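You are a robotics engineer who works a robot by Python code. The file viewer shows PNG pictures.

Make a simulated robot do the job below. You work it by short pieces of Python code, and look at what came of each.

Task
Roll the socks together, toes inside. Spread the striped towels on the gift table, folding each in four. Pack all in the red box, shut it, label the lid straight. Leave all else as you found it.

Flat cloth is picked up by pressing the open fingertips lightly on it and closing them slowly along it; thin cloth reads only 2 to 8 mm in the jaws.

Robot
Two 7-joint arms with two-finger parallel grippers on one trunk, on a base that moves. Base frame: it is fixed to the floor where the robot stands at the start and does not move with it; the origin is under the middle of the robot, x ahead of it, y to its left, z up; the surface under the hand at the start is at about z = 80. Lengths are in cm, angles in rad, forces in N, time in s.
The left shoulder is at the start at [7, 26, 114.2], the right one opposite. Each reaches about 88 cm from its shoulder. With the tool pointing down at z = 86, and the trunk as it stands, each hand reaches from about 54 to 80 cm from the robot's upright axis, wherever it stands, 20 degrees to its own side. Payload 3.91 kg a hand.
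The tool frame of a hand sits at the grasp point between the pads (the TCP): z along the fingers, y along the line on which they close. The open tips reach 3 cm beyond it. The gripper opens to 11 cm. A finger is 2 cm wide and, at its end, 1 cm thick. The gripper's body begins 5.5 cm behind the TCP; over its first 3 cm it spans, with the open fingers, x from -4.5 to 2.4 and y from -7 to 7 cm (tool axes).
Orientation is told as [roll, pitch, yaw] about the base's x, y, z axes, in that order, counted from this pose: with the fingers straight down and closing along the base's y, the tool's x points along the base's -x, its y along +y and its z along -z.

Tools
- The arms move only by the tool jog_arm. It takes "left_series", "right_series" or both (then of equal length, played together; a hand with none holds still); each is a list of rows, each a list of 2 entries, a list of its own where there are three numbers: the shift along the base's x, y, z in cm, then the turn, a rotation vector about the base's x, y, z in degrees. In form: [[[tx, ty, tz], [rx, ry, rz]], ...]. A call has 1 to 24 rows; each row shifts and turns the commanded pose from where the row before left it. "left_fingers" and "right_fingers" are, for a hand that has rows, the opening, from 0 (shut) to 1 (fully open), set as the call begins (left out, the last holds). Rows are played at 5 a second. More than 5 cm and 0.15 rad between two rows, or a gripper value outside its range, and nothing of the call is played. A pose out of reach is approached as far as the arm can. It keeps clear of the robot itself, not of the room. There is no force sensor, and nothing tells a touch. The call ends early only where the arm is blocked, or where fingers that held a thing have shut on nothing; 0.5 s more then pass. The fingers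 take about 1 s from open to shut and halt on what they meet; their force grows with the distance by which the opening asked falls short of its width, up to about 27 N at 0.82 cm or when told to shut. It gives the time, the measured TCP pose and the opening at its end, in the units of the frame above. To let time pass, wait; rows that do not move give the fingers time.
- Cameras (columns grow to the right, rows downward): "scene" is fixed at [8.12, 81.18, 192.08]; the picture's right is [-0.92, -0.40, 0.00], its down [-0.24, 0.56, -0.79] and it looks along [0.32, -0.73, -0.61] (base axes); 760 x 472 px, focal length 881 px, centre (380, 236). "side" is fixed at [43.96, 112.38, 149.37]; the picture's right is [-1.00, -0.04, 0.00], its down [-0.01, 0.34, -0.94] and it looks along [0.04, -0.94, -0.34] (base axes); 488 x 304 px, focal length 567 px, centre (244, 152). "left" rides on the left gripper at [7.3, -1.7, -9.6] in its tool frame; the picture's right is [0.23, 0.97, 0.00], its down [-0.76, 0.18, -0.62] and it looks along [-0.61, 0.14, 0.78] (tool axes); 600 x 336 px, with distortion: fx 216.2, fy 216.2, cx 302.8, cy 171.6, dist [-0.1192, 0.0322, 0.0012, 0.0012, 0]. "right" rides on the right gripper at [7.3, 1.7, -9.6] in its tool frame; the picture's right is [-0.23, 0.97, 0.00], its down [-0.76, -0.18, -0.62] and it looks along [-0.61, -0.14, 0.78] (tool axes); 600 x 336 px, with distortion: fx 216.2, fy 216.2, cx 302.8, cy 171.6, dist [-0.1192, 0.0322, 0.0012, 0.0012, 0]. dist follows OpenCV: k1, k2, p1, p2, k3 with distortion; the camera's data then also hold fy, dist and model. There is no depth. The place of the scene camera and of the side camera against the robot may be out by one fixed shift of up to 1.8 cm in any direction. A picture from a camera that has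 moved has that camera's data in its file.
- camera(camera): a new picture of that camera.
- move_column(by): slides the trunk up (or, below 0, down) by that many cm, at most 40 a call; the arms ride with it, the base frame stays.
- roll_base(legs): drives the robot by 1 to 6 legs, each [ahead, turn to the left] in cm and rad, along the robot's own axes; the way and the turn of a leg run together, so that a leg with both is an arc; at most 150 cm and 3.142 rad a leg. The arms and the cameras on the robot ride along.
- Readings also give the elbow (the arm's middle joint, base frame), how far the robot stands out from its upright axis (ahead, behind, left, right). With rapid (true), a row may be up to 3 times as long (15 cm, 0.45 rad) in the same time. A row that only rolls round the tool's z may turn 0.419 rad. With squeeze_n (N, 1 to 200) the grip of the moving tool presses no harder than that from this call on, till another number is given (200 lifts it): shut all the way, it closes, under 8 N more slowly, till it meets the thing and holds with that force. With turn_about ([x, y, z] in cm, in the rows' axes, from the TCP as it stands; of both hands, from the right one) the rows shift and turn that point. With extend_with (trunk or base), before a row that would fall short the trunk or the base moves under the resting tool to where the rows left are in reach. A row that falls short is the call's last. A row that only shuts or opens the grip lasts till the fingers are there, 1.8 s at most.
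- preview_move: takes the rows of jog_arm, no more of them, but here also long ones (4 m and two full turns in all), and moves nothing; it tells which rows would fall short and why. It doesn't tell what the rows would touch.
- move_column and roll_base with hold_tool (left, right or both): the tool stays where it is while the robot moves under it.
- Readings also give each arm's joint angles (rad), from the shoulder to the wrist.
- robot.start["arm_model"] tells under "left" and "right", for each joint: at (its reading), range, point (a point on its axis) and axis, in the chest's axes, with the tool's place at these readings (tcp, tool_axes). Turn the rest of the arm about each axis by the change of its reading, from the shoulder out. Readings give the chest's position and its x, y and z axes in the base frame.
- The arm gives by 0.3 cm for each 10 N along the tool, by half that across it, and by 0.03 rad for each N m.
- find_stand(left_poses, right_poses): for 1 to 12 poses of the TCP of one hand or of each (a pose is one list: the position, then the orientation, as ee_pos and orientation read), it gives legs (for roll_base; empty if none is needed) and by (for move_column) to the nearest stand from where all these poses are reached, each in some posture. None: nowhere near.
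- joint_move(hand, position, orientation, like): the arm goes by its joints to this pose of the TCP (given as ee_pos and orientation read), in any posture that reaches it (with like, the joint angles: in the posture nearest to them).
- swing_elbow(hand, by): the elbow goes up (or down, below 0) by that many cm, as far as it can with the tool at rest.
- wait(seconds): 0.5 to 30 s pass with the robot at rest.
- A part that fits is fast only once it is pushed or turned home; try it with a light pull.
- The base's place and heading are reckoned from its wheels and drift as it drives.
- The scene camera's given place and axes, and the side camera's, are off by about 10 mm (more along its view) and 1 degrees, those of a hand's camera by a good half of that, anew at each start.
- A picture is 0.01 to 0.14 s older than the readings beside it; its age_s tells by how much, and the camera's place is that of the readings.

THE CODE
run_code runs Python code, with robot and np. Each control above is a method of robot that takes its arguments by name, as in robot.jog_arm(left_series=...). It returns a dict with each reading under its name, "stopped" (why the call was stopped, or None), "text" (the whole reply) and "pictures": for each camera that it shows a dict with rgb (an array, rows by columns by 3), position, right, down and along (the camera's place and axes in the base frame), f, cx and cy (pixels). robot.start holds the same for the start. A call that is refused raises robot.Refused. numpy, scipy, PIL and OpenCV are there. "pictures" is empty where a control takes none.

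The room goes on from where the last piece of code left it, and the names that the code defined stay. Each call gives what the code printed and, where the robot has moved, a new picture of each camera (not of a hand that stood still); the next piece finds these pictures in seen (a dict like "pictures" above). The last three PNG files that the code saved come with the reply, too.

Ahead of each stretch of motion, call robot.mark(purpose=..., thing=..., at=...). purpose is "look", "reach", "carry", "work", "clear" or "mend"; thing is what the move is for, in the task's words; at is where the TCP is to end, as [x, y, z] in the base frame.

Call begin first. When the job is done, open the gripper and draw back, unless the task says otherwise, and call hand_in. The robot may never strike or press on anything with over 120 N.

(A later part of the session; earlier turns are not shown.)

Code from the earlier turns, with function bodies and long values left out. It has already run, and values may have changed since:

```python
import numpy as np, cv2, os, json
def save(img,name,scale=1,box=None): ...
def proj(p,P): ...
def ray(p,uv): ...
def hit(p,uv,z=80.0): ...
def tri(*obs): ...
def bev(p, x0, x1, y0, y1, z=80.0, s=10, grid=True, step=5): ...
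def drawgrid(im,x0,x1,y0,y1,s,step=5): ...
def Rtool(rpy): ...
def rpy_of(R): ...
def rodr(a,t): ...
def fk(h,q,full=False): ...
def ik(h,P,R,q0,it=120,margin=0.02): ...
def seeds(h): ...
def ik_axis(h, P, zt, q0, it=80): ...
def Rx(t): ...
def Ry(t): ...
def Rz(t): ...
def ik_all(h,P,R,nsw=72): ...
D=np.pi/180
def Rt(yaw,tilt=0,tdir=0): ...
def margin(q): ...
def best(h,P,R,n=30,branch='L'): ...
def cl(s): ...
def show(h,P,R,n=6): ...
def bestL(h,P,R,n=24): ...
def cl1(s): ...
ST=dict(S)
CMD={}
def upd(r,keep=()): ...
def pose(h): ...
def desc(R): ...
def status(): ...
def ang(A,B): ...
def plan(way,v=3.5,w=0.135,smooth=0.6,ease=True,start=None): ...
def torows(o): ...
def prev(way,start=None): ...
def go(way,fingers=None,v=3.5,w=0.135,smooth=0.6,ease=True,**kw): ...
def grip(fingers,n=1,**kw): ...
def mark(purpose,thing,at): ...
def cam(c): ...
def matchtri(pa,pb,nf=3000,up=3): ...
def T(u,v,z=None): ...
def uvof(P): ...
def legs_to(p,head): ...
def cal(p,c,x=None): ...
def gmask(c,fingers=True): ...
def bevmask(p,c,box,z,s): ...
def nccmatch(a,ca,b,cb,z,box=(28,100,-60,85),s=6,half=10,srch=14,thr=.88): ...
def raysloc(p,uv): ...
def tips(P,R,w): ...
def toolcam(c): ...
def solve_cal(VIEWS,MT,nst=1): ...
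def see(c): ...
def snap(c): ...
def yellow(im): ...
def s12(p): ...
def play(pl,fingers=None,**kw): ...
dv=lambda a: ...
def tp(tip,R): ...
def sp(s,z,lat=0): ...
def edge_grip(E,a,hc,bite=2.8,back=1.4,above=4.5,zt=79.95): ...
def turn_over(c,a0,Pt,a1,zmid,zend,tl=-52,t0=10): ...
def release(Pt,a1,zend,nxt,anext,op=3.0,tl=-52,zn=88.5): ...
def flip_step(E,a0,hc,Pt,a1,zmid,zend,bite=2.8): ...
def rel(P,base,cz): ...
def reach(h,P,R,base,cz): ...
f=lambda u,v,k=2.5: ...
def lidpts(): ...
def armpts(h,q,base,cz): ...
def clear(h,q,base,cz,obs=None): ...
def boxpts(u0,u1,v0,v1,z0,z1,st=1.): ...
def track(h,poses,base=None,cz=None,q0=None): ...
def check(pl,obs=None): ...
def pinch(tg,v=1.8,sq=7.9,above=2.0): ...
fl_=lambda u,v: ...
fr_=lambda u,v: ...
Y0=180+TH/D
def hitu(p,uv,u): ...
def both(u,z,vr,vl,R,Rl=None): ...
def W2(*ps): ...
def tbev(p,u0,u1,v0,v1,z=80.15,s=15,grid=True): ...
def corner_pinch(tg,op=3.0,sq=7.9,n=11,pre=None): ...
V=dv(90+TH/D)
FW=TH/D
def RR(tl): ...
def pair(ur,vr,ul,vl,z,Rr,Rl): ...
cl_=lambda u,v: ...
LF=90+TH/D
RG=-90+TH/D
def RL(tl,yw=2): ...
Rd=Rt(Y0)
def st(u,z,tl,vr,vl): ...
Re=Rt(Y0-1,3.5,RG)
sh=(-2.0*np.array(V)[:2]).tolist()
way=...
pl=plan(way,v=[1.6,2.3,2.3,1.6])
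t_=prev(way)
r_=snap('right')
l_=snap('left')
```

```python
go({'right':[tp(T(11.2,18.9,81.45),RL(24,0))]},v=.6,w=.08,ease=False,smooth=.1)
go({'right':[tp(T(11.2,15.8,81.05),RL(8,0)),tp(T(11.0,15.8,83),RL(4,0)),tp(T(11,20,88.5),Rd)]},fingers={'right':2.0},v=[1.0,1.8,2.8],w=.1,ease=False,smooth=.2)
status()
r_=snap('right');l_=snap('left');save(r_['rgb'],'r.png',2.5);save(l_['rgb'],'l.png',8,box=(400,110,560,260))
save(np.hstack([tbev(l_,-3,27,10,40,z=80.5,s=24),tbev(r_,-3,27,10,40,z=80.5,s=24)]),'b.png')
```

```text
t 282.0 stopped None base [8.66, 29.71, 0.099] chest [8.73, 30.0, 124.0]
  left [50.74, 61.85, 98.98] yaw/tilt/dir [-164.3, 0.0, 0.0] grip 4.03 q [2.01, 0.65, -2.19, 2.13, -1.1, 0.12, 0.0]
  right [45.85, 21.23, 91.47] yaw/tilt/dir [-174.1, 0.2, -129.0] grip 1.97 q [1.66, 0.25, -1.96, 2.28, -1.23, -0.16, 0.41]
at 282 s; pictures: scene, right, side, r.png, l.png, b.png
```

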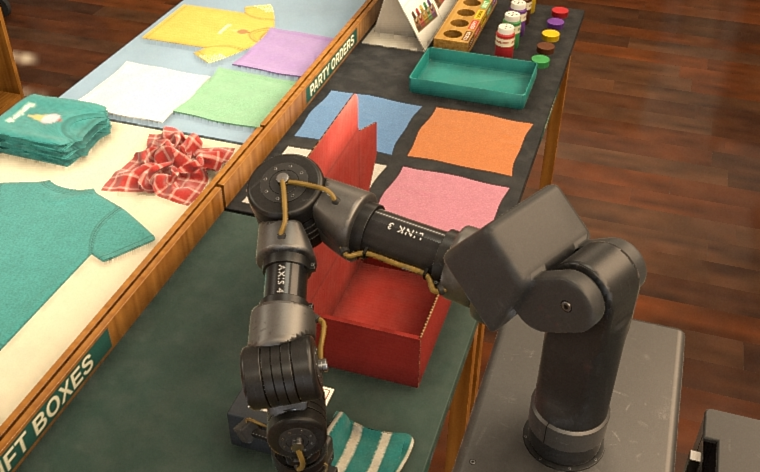

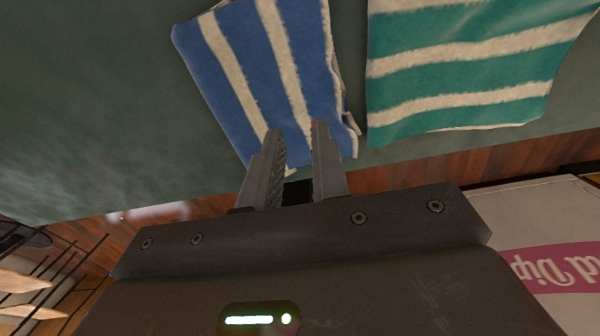

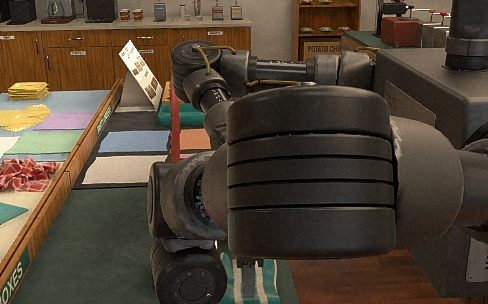

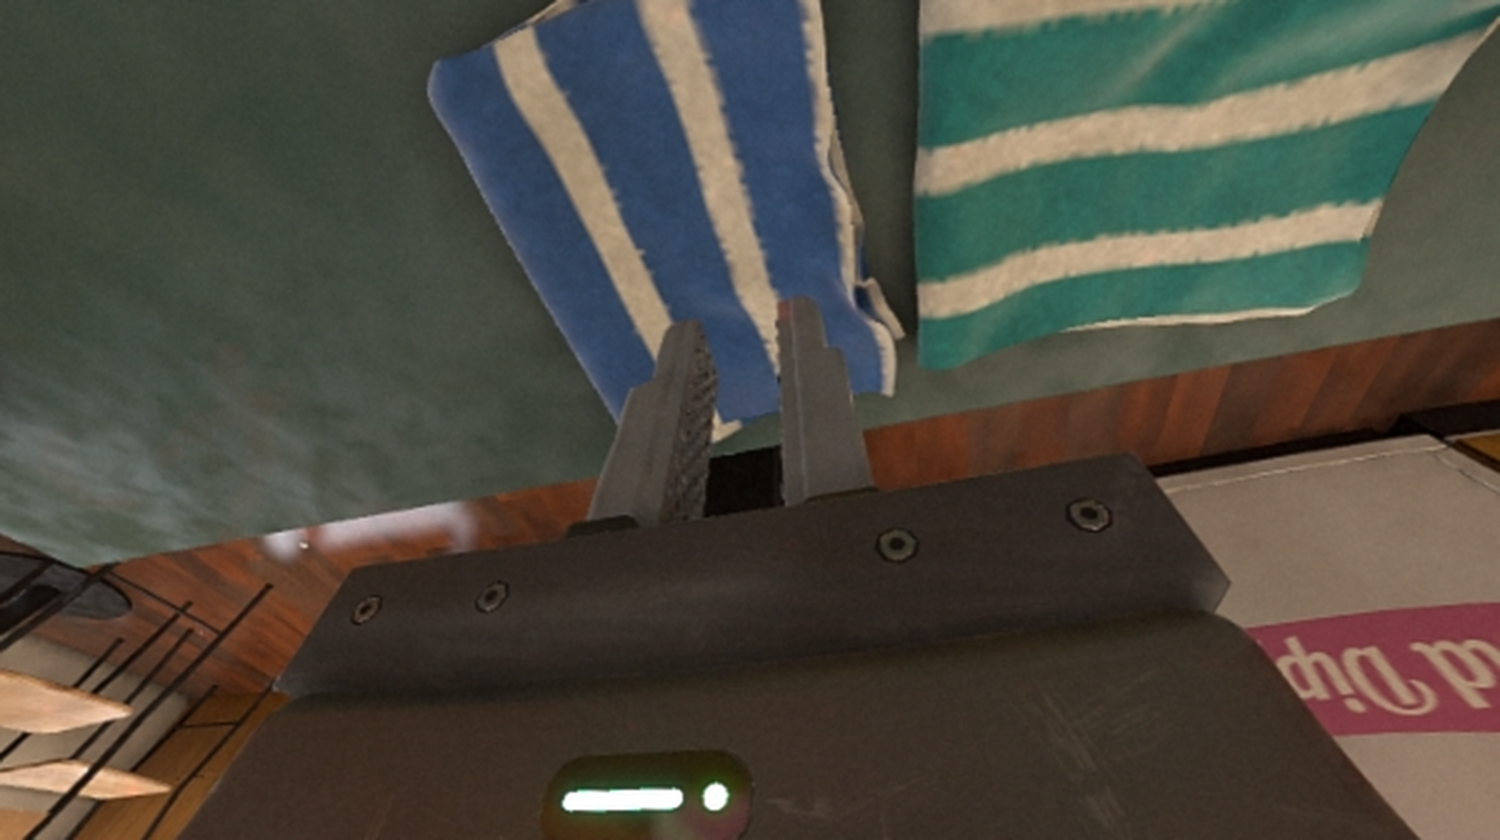

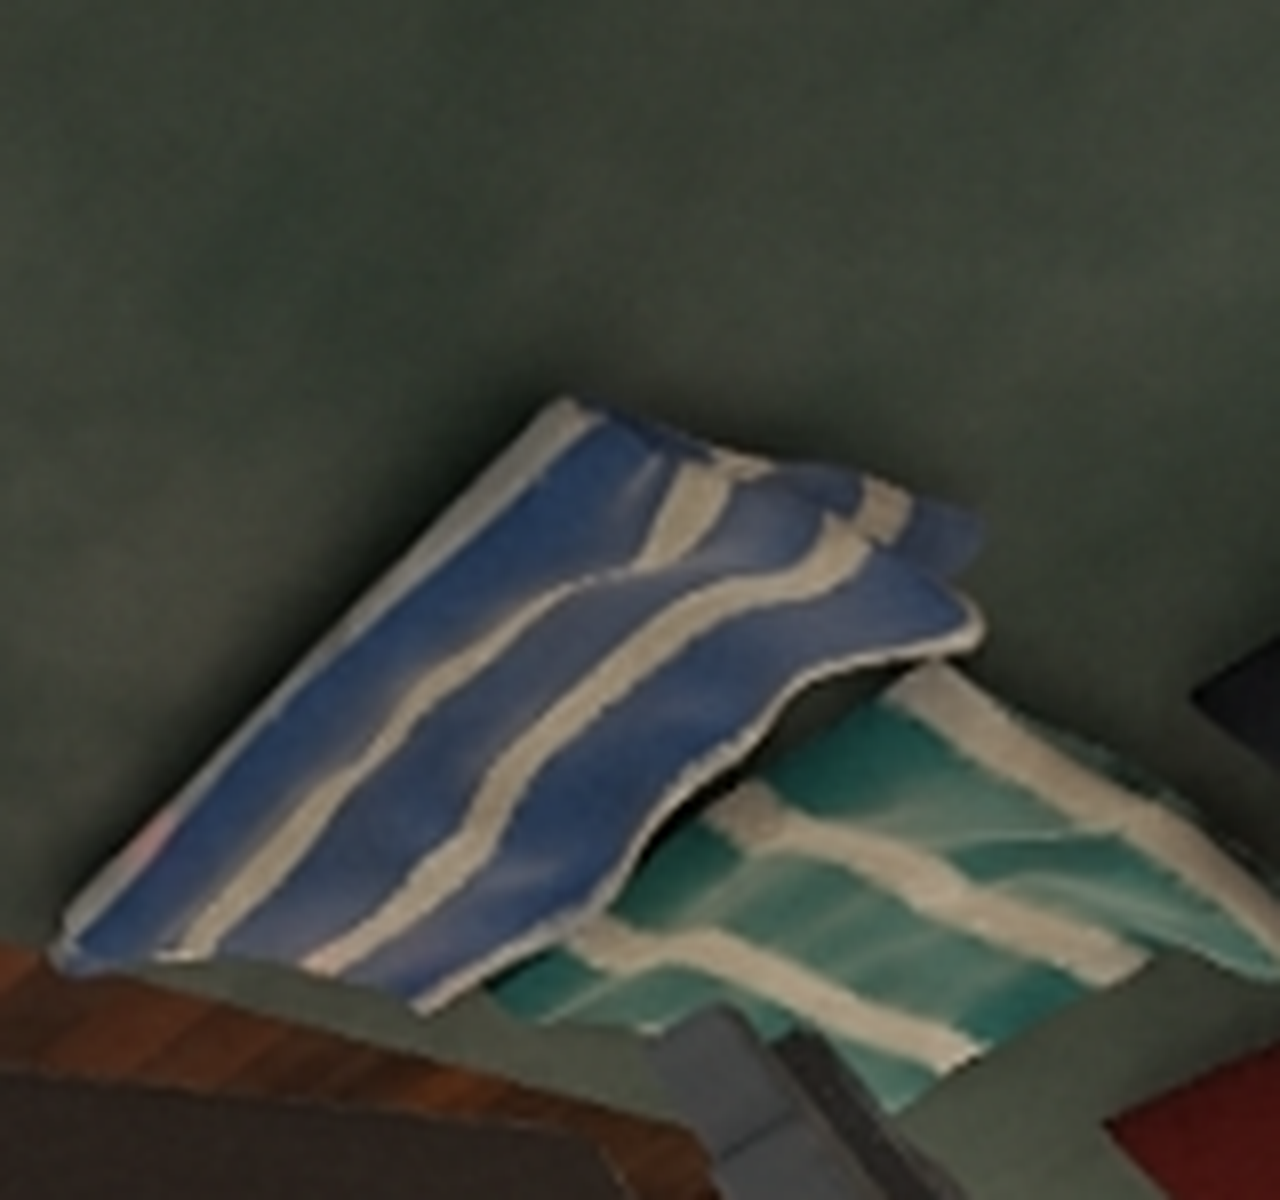

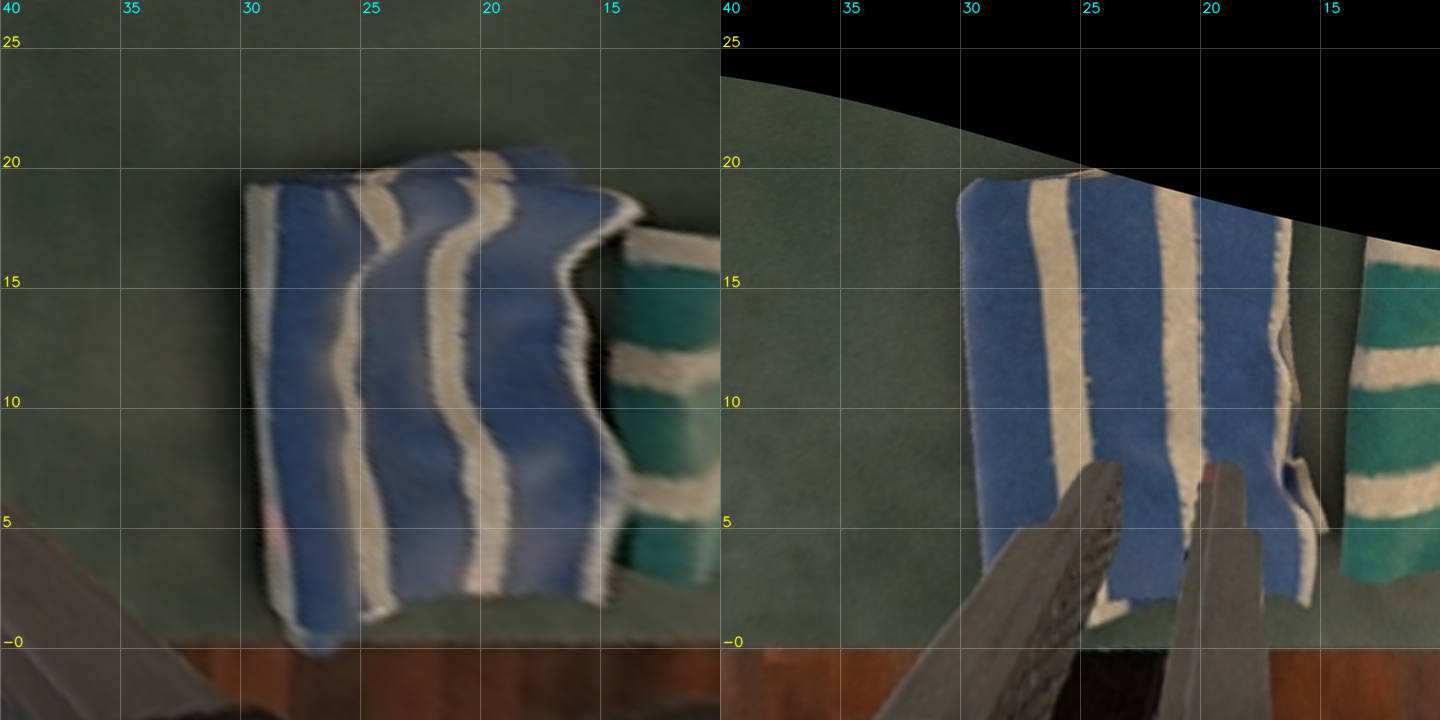

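```python
save(r_['rgb'],'r.png',12,box=(270,70,385,190));print(uvof(r_['position']))
```

```text
[ 17.57967534  18.07060016 101.61487923]
at 282 s; pictures: r.png
```

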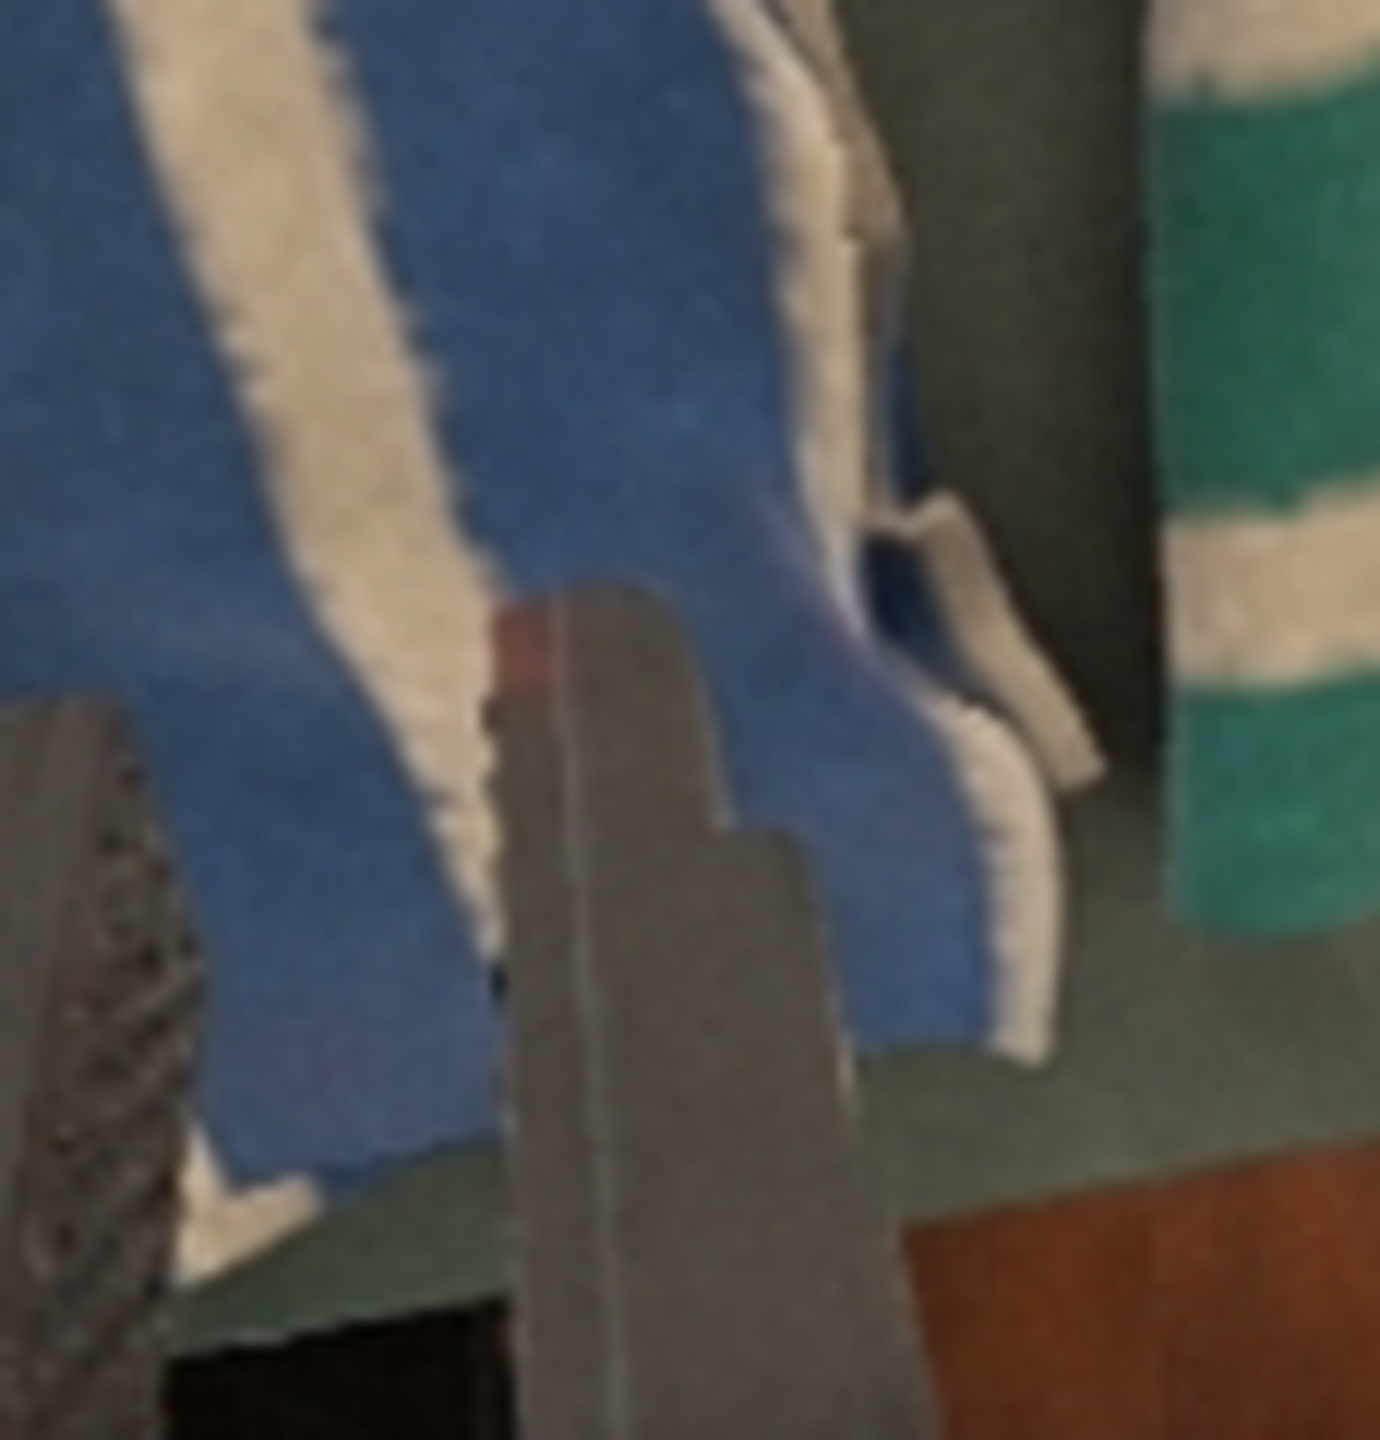

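```python
Rf=Rt(Y0,12,RG)
OPF=10.0
def ftip(P,R,op,side,edge=1.0):
    "TCP pose so that the outer bottom edge of one finger (side=+1: tool +y) is at P"
    return (np.array(P,float)-3*R[:,2]-side*(op/2+edge)*R[:,1],R)
sideL=1 if Rf[:2,1]@np.array(V)[:2]>0 else -1
mark('mend','blue striped towel',ftip(T(2.6,15.9,80.0),Rf,OPF,sideL)[0])
way={'right':[ftip(T(5.9,15.5,83.3),Rf,OPF,sideL)]}
pl=plan(way,v=3);check(pl);t_=prev(way)
play(pl,{'right':OPF})
r_=snap('right');save(r_['rgb'],'r.png',5,box=(130,40,430,230))
save(tbev(r_,-1,14,9,24,z=80.6,s=50),'b.png')
```

```text
right rows 5 hand clearance 9.5 arm axis clearance 15.7 ik ok True
preview: every row is in reach
at 284 s; pictures: scene, right, side, r.png, b.png
```

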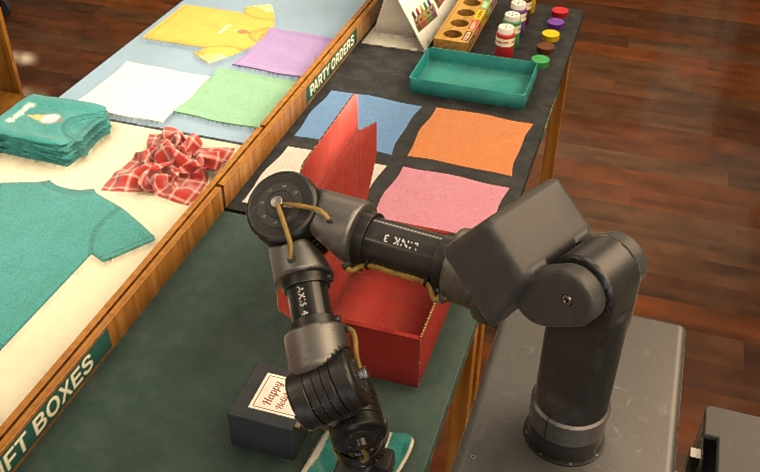

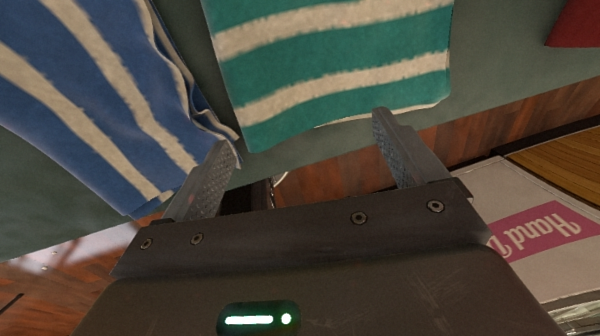

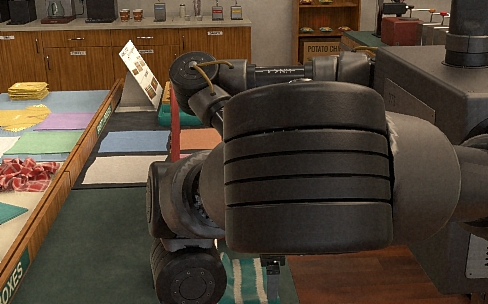

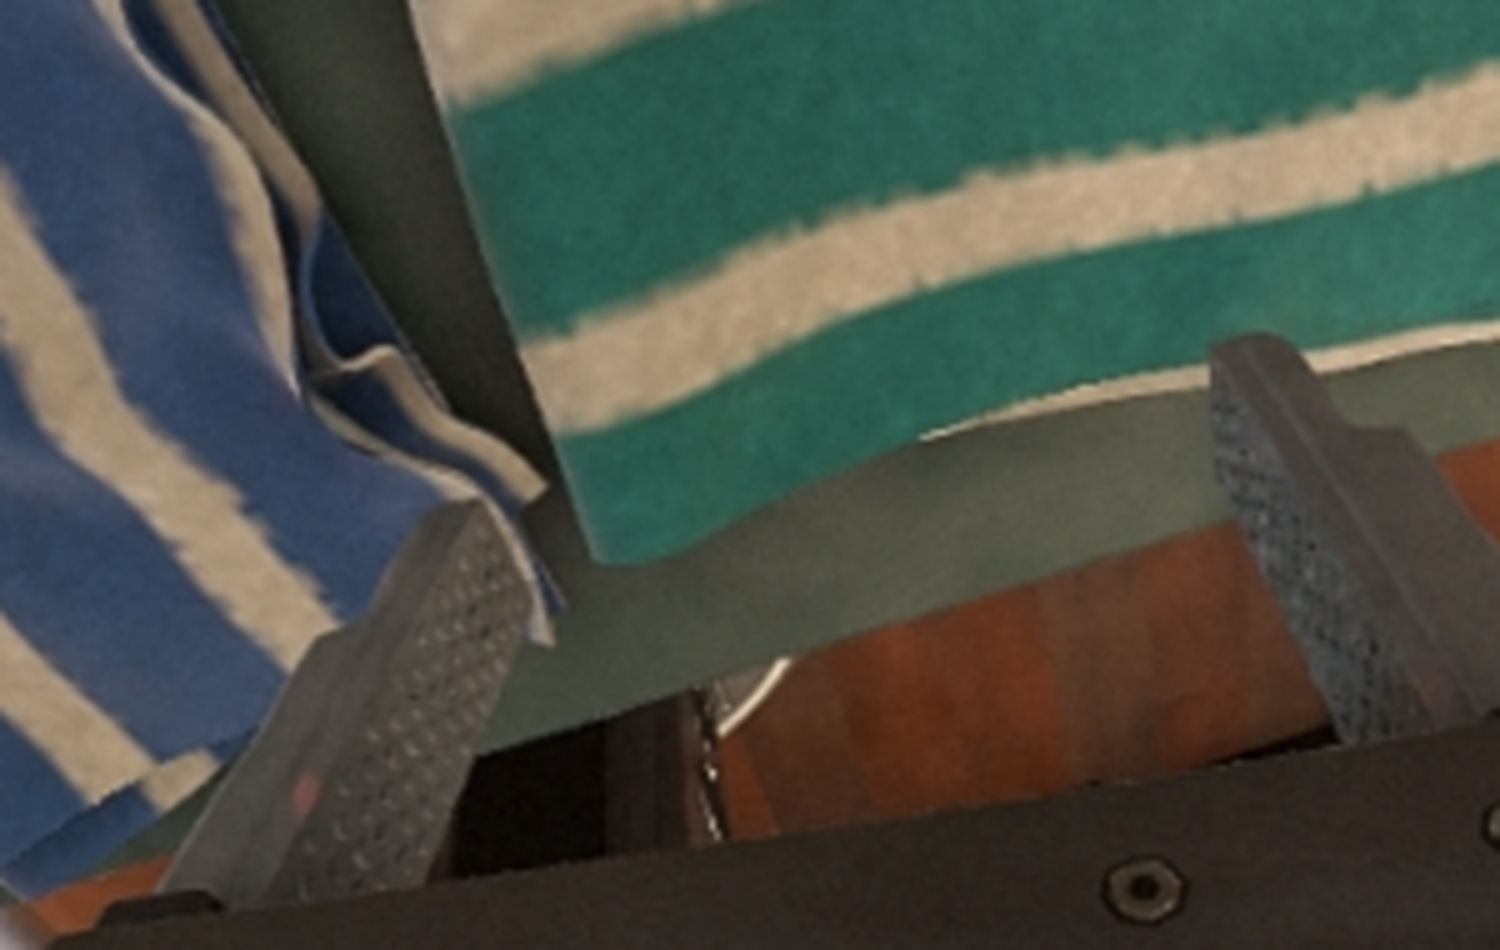

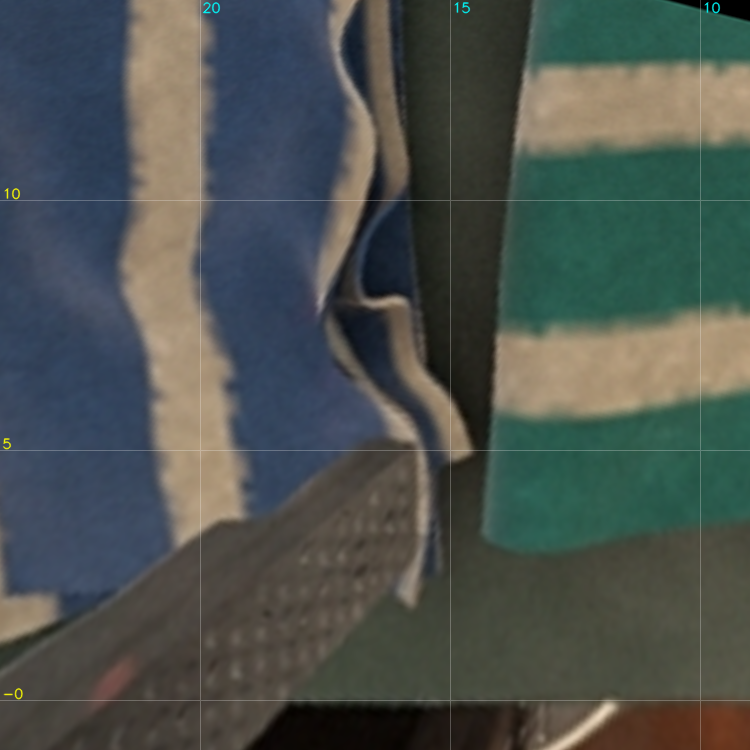

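```python
P,R=pose('right');C=r_['position']
for sx in(-.8,.8):
    q=P+3*R[:,2]+sideL*OPF/2*R[:,1]+sx*R[:,0];k=(80.6-C[2])/(q[2]-C[2]);print(uvof(q).round(2),uvof(C+k*(q-C)).round(2))
```

```text
[ 4.88 14.72 83.48] [ 3.35 15.58 80.6 ]
[ 6.48 14.73 83.47] [ 5.28 15.58 80.6 ]
at 284 s; pictures: none, as the robot has not moved
```

```python
F=lambda u,v,z:ftip(T(u,v,z),Rf,OPF,sideL)
go({'right':[F(5.8,14.95,81.8),F(5.8,14.95,79.93)]},v=[1.5,.9],smooth=.15,ease=False)
print((pose('right')[0]-CMD['right'][0]).round(2))
go({'right':[F(3.0,15.05,79.93),F(3.0,14.9,83.3)]},v=[.8,1.6],smooth=.1,ease=False)
r_=snap('right');save(r_['rgb'],'r.png',5,box=(130,20,430,230))
save(tbev(r_,-1,14,9,24,z=80.6,s=50),'b.png')
```

```text
[-0.24  0.26  0.23]
at 287 s; pictures: scene, right, side, r.png, b.png
```

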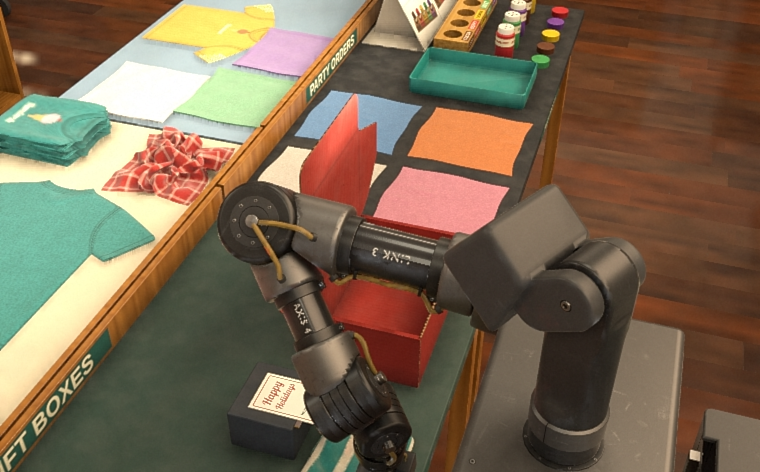

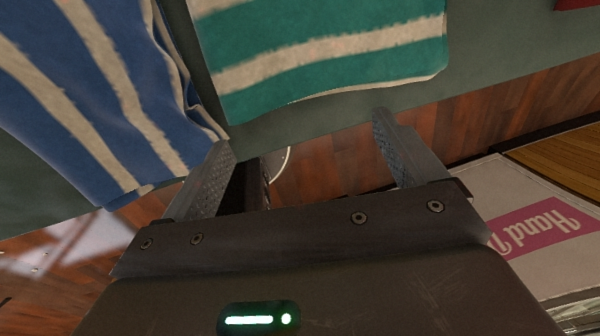

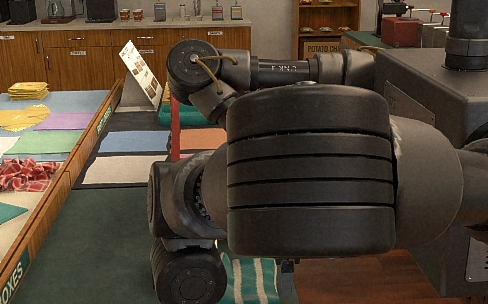

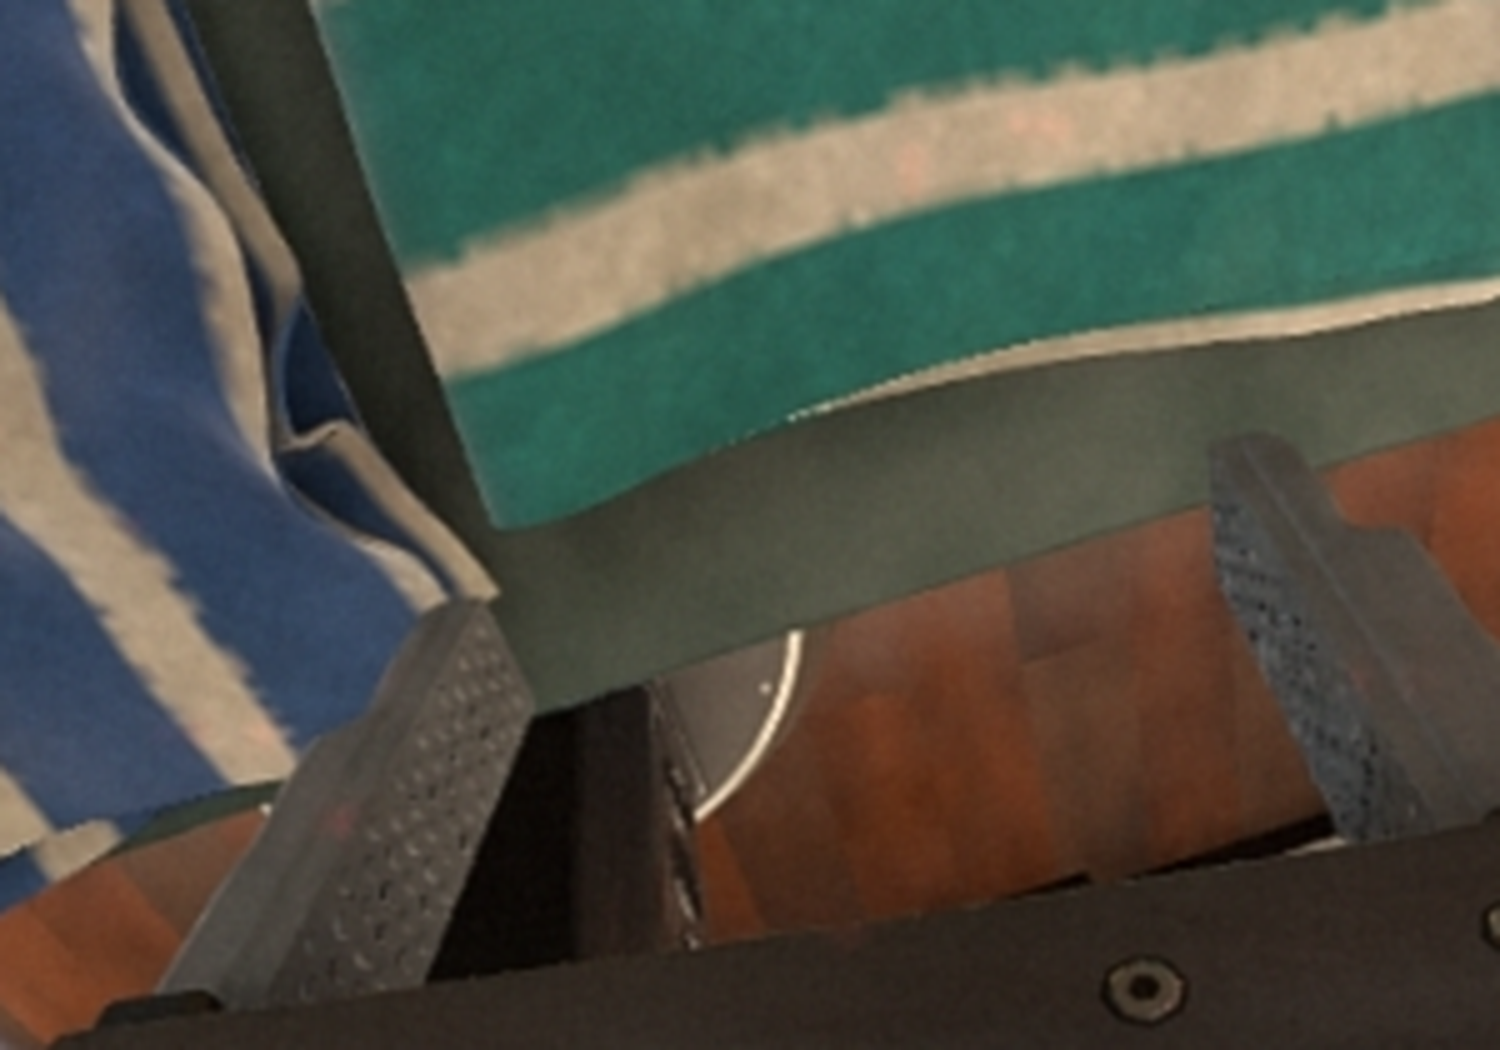

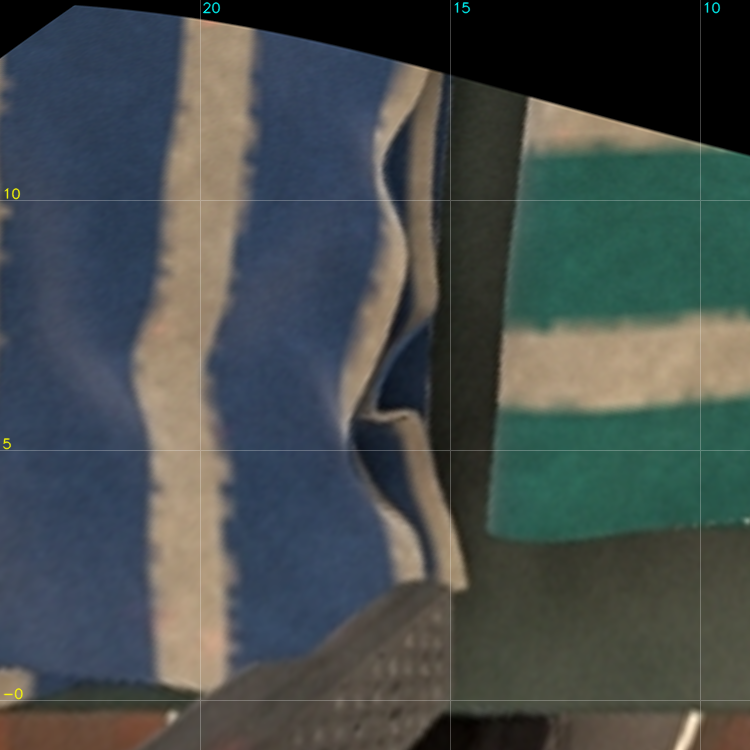

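```python
mark('reach','red striped towel',T(26,36,101))
way={'right':[tp(T(4,12,89),Rt(Y0,6,RG)),tp(T(27,35,98),Rt(Y0,10,FW))],
     'left':[tp(T(21,60.5,96.5),Rt(Y0+8,3,FW)),tp(T(32,63,98),Rt(Y0,22,FW))]}
pl=plan(way,v=[3,4],w=.145);check(pl);t_=prev(way)
assert 'every row' in t_
play(pl,{'right':4.0,'left':4.0})
status()
r_=snap('right');l_=snap('left');LR0,RR0=l_,r_
save(np.hstack([tbev(l_,25,60,46,80,z=80.3,s=22),tbev(r_,25,60,46,80,z=80.3,s=22)]),'b.png');save(l_['rgb'],'l.png',4,box=(130,0,480,200))
```

```text
right rows 12 hand clearance 9.7 arm axis clearance 17.3 ik ok False
left rows 12 hand clearance 51.3 arm axis clearance 59.7 ik ok True
preview: right hand would fall short: row 1 (row 1: joint 3, 4 at its end (1 is at the shoulder); short by 4.5 cm and 0.087 rad; another posture of the arm reaches the last pose; with extend_with the robot looks for a place from which the rows are in reach)
Traceback (most recent call last):
  File "code108", line 5, in <module>
    assert 'every row' in t_
           ^^^^^^^^^^^^^^^^^
AssertionError
at 287 s; pictures: scene, side
```

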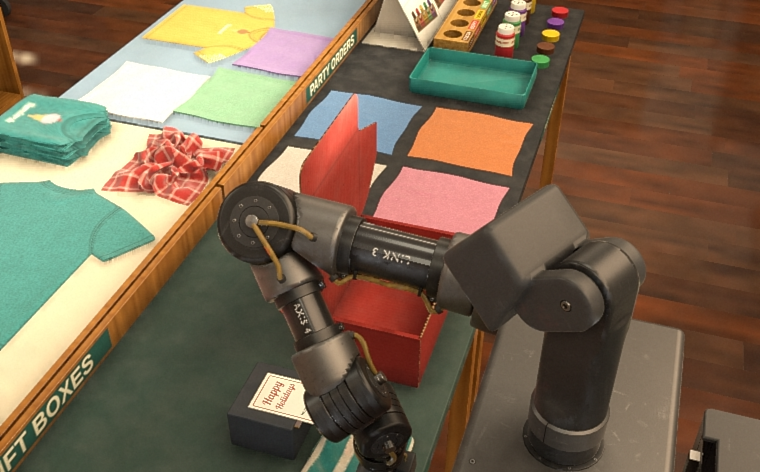

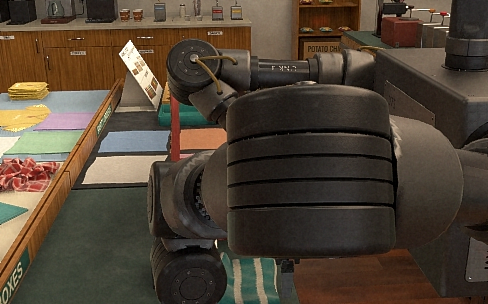

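```python
way={'right':[tp(T(7.5,14,87.3),Rt(Y0,9,RG)),tp(T(27,33,98),Rt(Y0,10,FW))],
     'left':[tp(T(22,60.5,96.5),Rt(Y0+8,3,FW)),tp(T(32,63,98),Rt(Y0,22,FW))]}
pl=plan(way,v=[3,4],w=.145);check(pl);t_=prev(way)
assert 'every row' in t_
play(pl,{'right':4.0,'left':4.0})
status()
r_=snap('right');l_=snap('left');LR0,RR0=l_,r_
save(np.hstack([tbev(l_,25,60,46,80,z=80.3,s=22),tbev(r_,25,60,46,80,z=80.3,s=22)]),'b.png');save(l_['rgb'],'l.png',4,box=(130,0,480,200))
```

```text
right rows 11 hand clearance 9.7 arm axis clearance 17.3 ik ok False
left rows 11 hand clearance 51.3 arm axis clearance 59.7 ik ok True
preview: every row is in reach
t 289.5 stopped None base [8.66, 29.71, 0.099] chest [8.73, 29.99, 124.12]
  left [61.28, 65.93, 100.81] yaw/tilt/dir [-174.0, 21.8, 6.0] grip 4.03 q [1.97, 0.73, -2.14, 1.97, -1.04, -0.2, -0.38]
  right [59.86, 35.78, 100.92] yaw/tilt/dir [-173.8, 10.1, 5.0] grip 3.97 q [1.95, -0.07, -2.03, 1.67, -1.08, 0.16, 0.16]
at 289 s; pictures: scene, right, left, side, b.png, l.png
```

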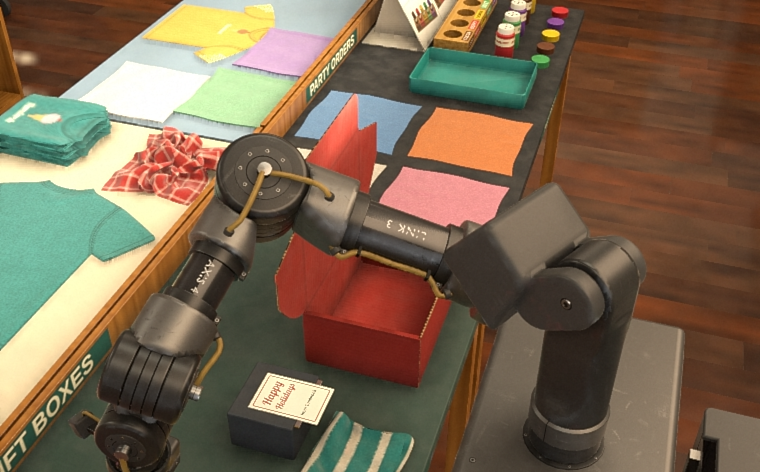

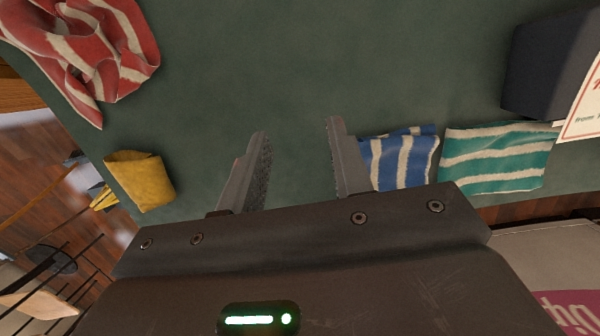

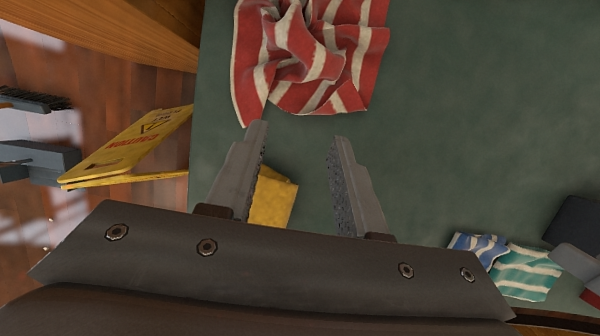

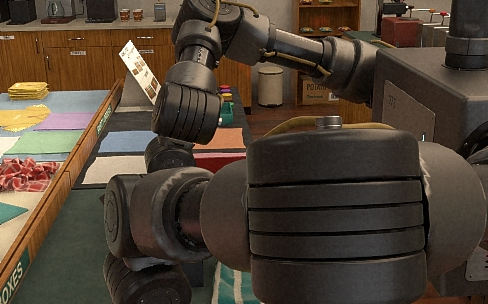

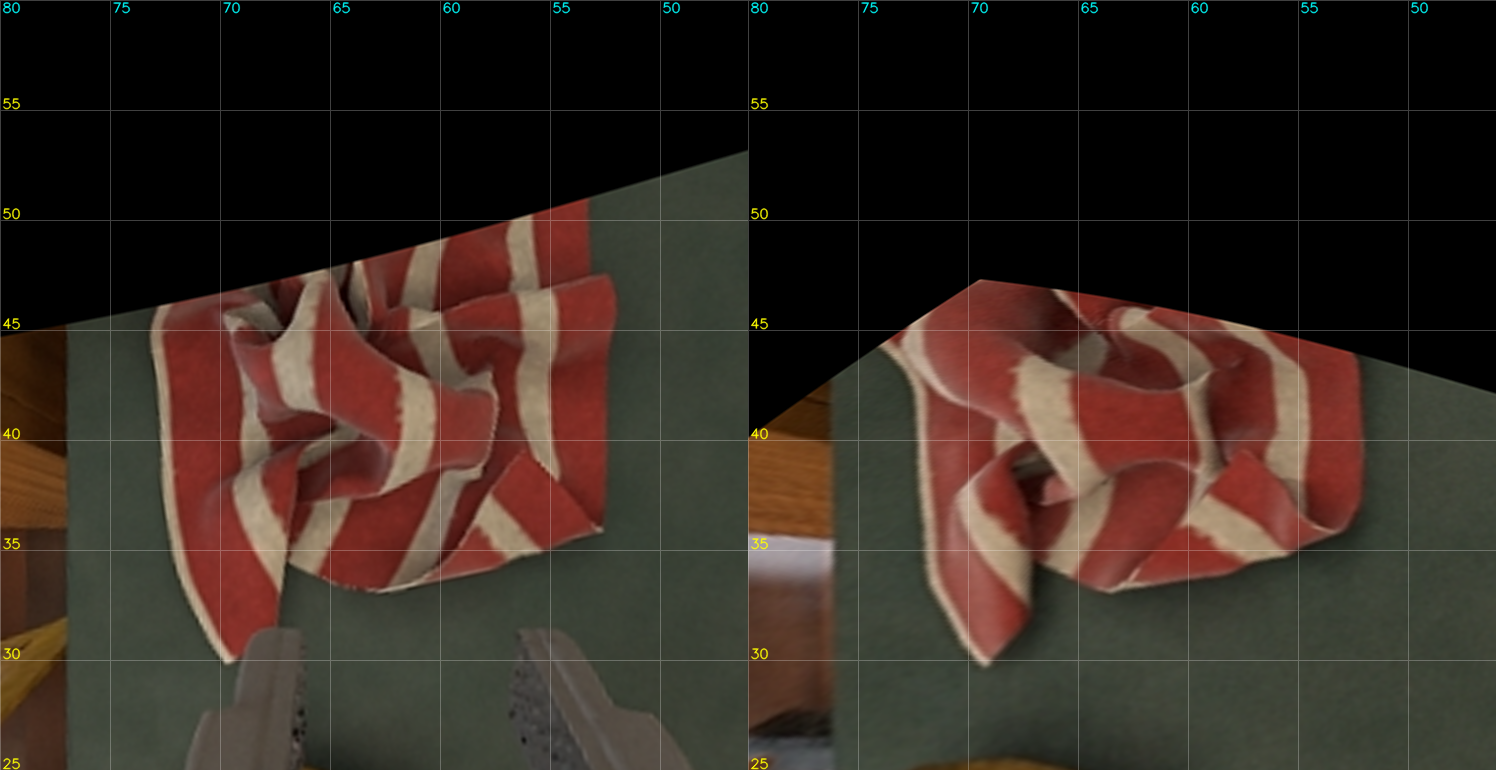

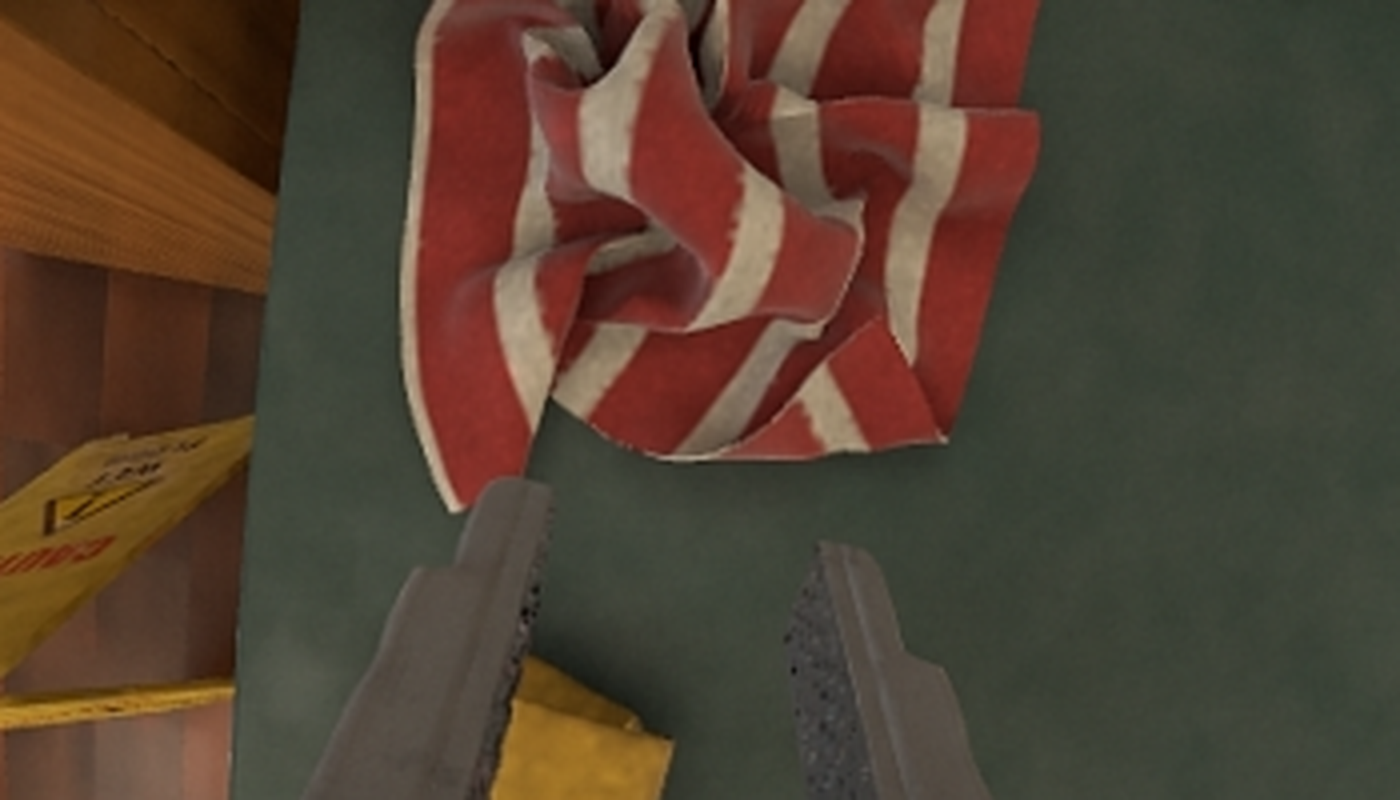

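```python
K=tri((l_,(130+880/4,318/4)),(r_,tuple(proj(r_,T(39.4,57.4,80.3)))));print(K if not isinstance(K,tuple) else (uvof(K[0]),K[1:]))
b0=ST['robot x, y, heading']
for a in (20,24,28,32,36):
    base=[b0[0],b0[1],b0[2]+a*D]
    o=[reach('right',*tp(T(41,55.8,80.6),Rt(Y0-5,22,FW+10)),base,124.2),reach('right',*tp(T(36,55,80.6),Rt(Y0-10,10,FW+10)),base,124.2),reach('right',*tp(T(32,56.3,80),Rt(Y0-16)),base,124.2),
       reach('left',*tp(T(32.3,68.4,80),Rt(Y0+29)),base,124.2),reach('left',*CMD['left'],base,124.2),reach('right',*CMD['right'],base,124.2),reach('right',*tp(T(31,50,83),Rt(Y0,25,LF)),base,124.2)]
    print(a,o)
```

```text
(array([39.15634904, 56.40893491, 81.51      ]), (array([0.06, 0.06]),))
20 [0.22, 0.14, -1.0, 0.31, 0.51, 0.39, 0.66]
24 [0.33, 0.25, 0.12, -1.0, 0.51, 0.36, 0.67]
28 [0.39, 0.36, 0.28, -1.0, 0.45, 0.31, 0.67]
32 [0.41, 0.41, 0.41, -1.0, 0.37, 0.23, 0.68]
36 [0.41, 0.41, 0.41, -1.0, 0.28, 0.16, 0.69]
at 289 s; pictures: none, as the robot has not moved
```

```python
mark('reach','red striped towel',T(32.3,68.4,83))
Rc=Rt(Y0+27)
way={'left':[tp(T(32.0,68.6,87),Rc)]}
t_=prev(way);assert 'every row' in t_
go(way,fingers={'left':4.2},v=3.2)
l_=snap('left');LR1=l_
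save(l_['rgb'],'l.png',5,box=(160,0,440,200));save(tbev(l_,27,43,58,76,z=80.2,s=50),'b.png');print(uvof(l_['position']))
```

```text
preview: every row is in reach
[37.44917158 73.04811185 98.9622057 ]
at 291 s; pictures: scene, left, side, l.png, b.png
```

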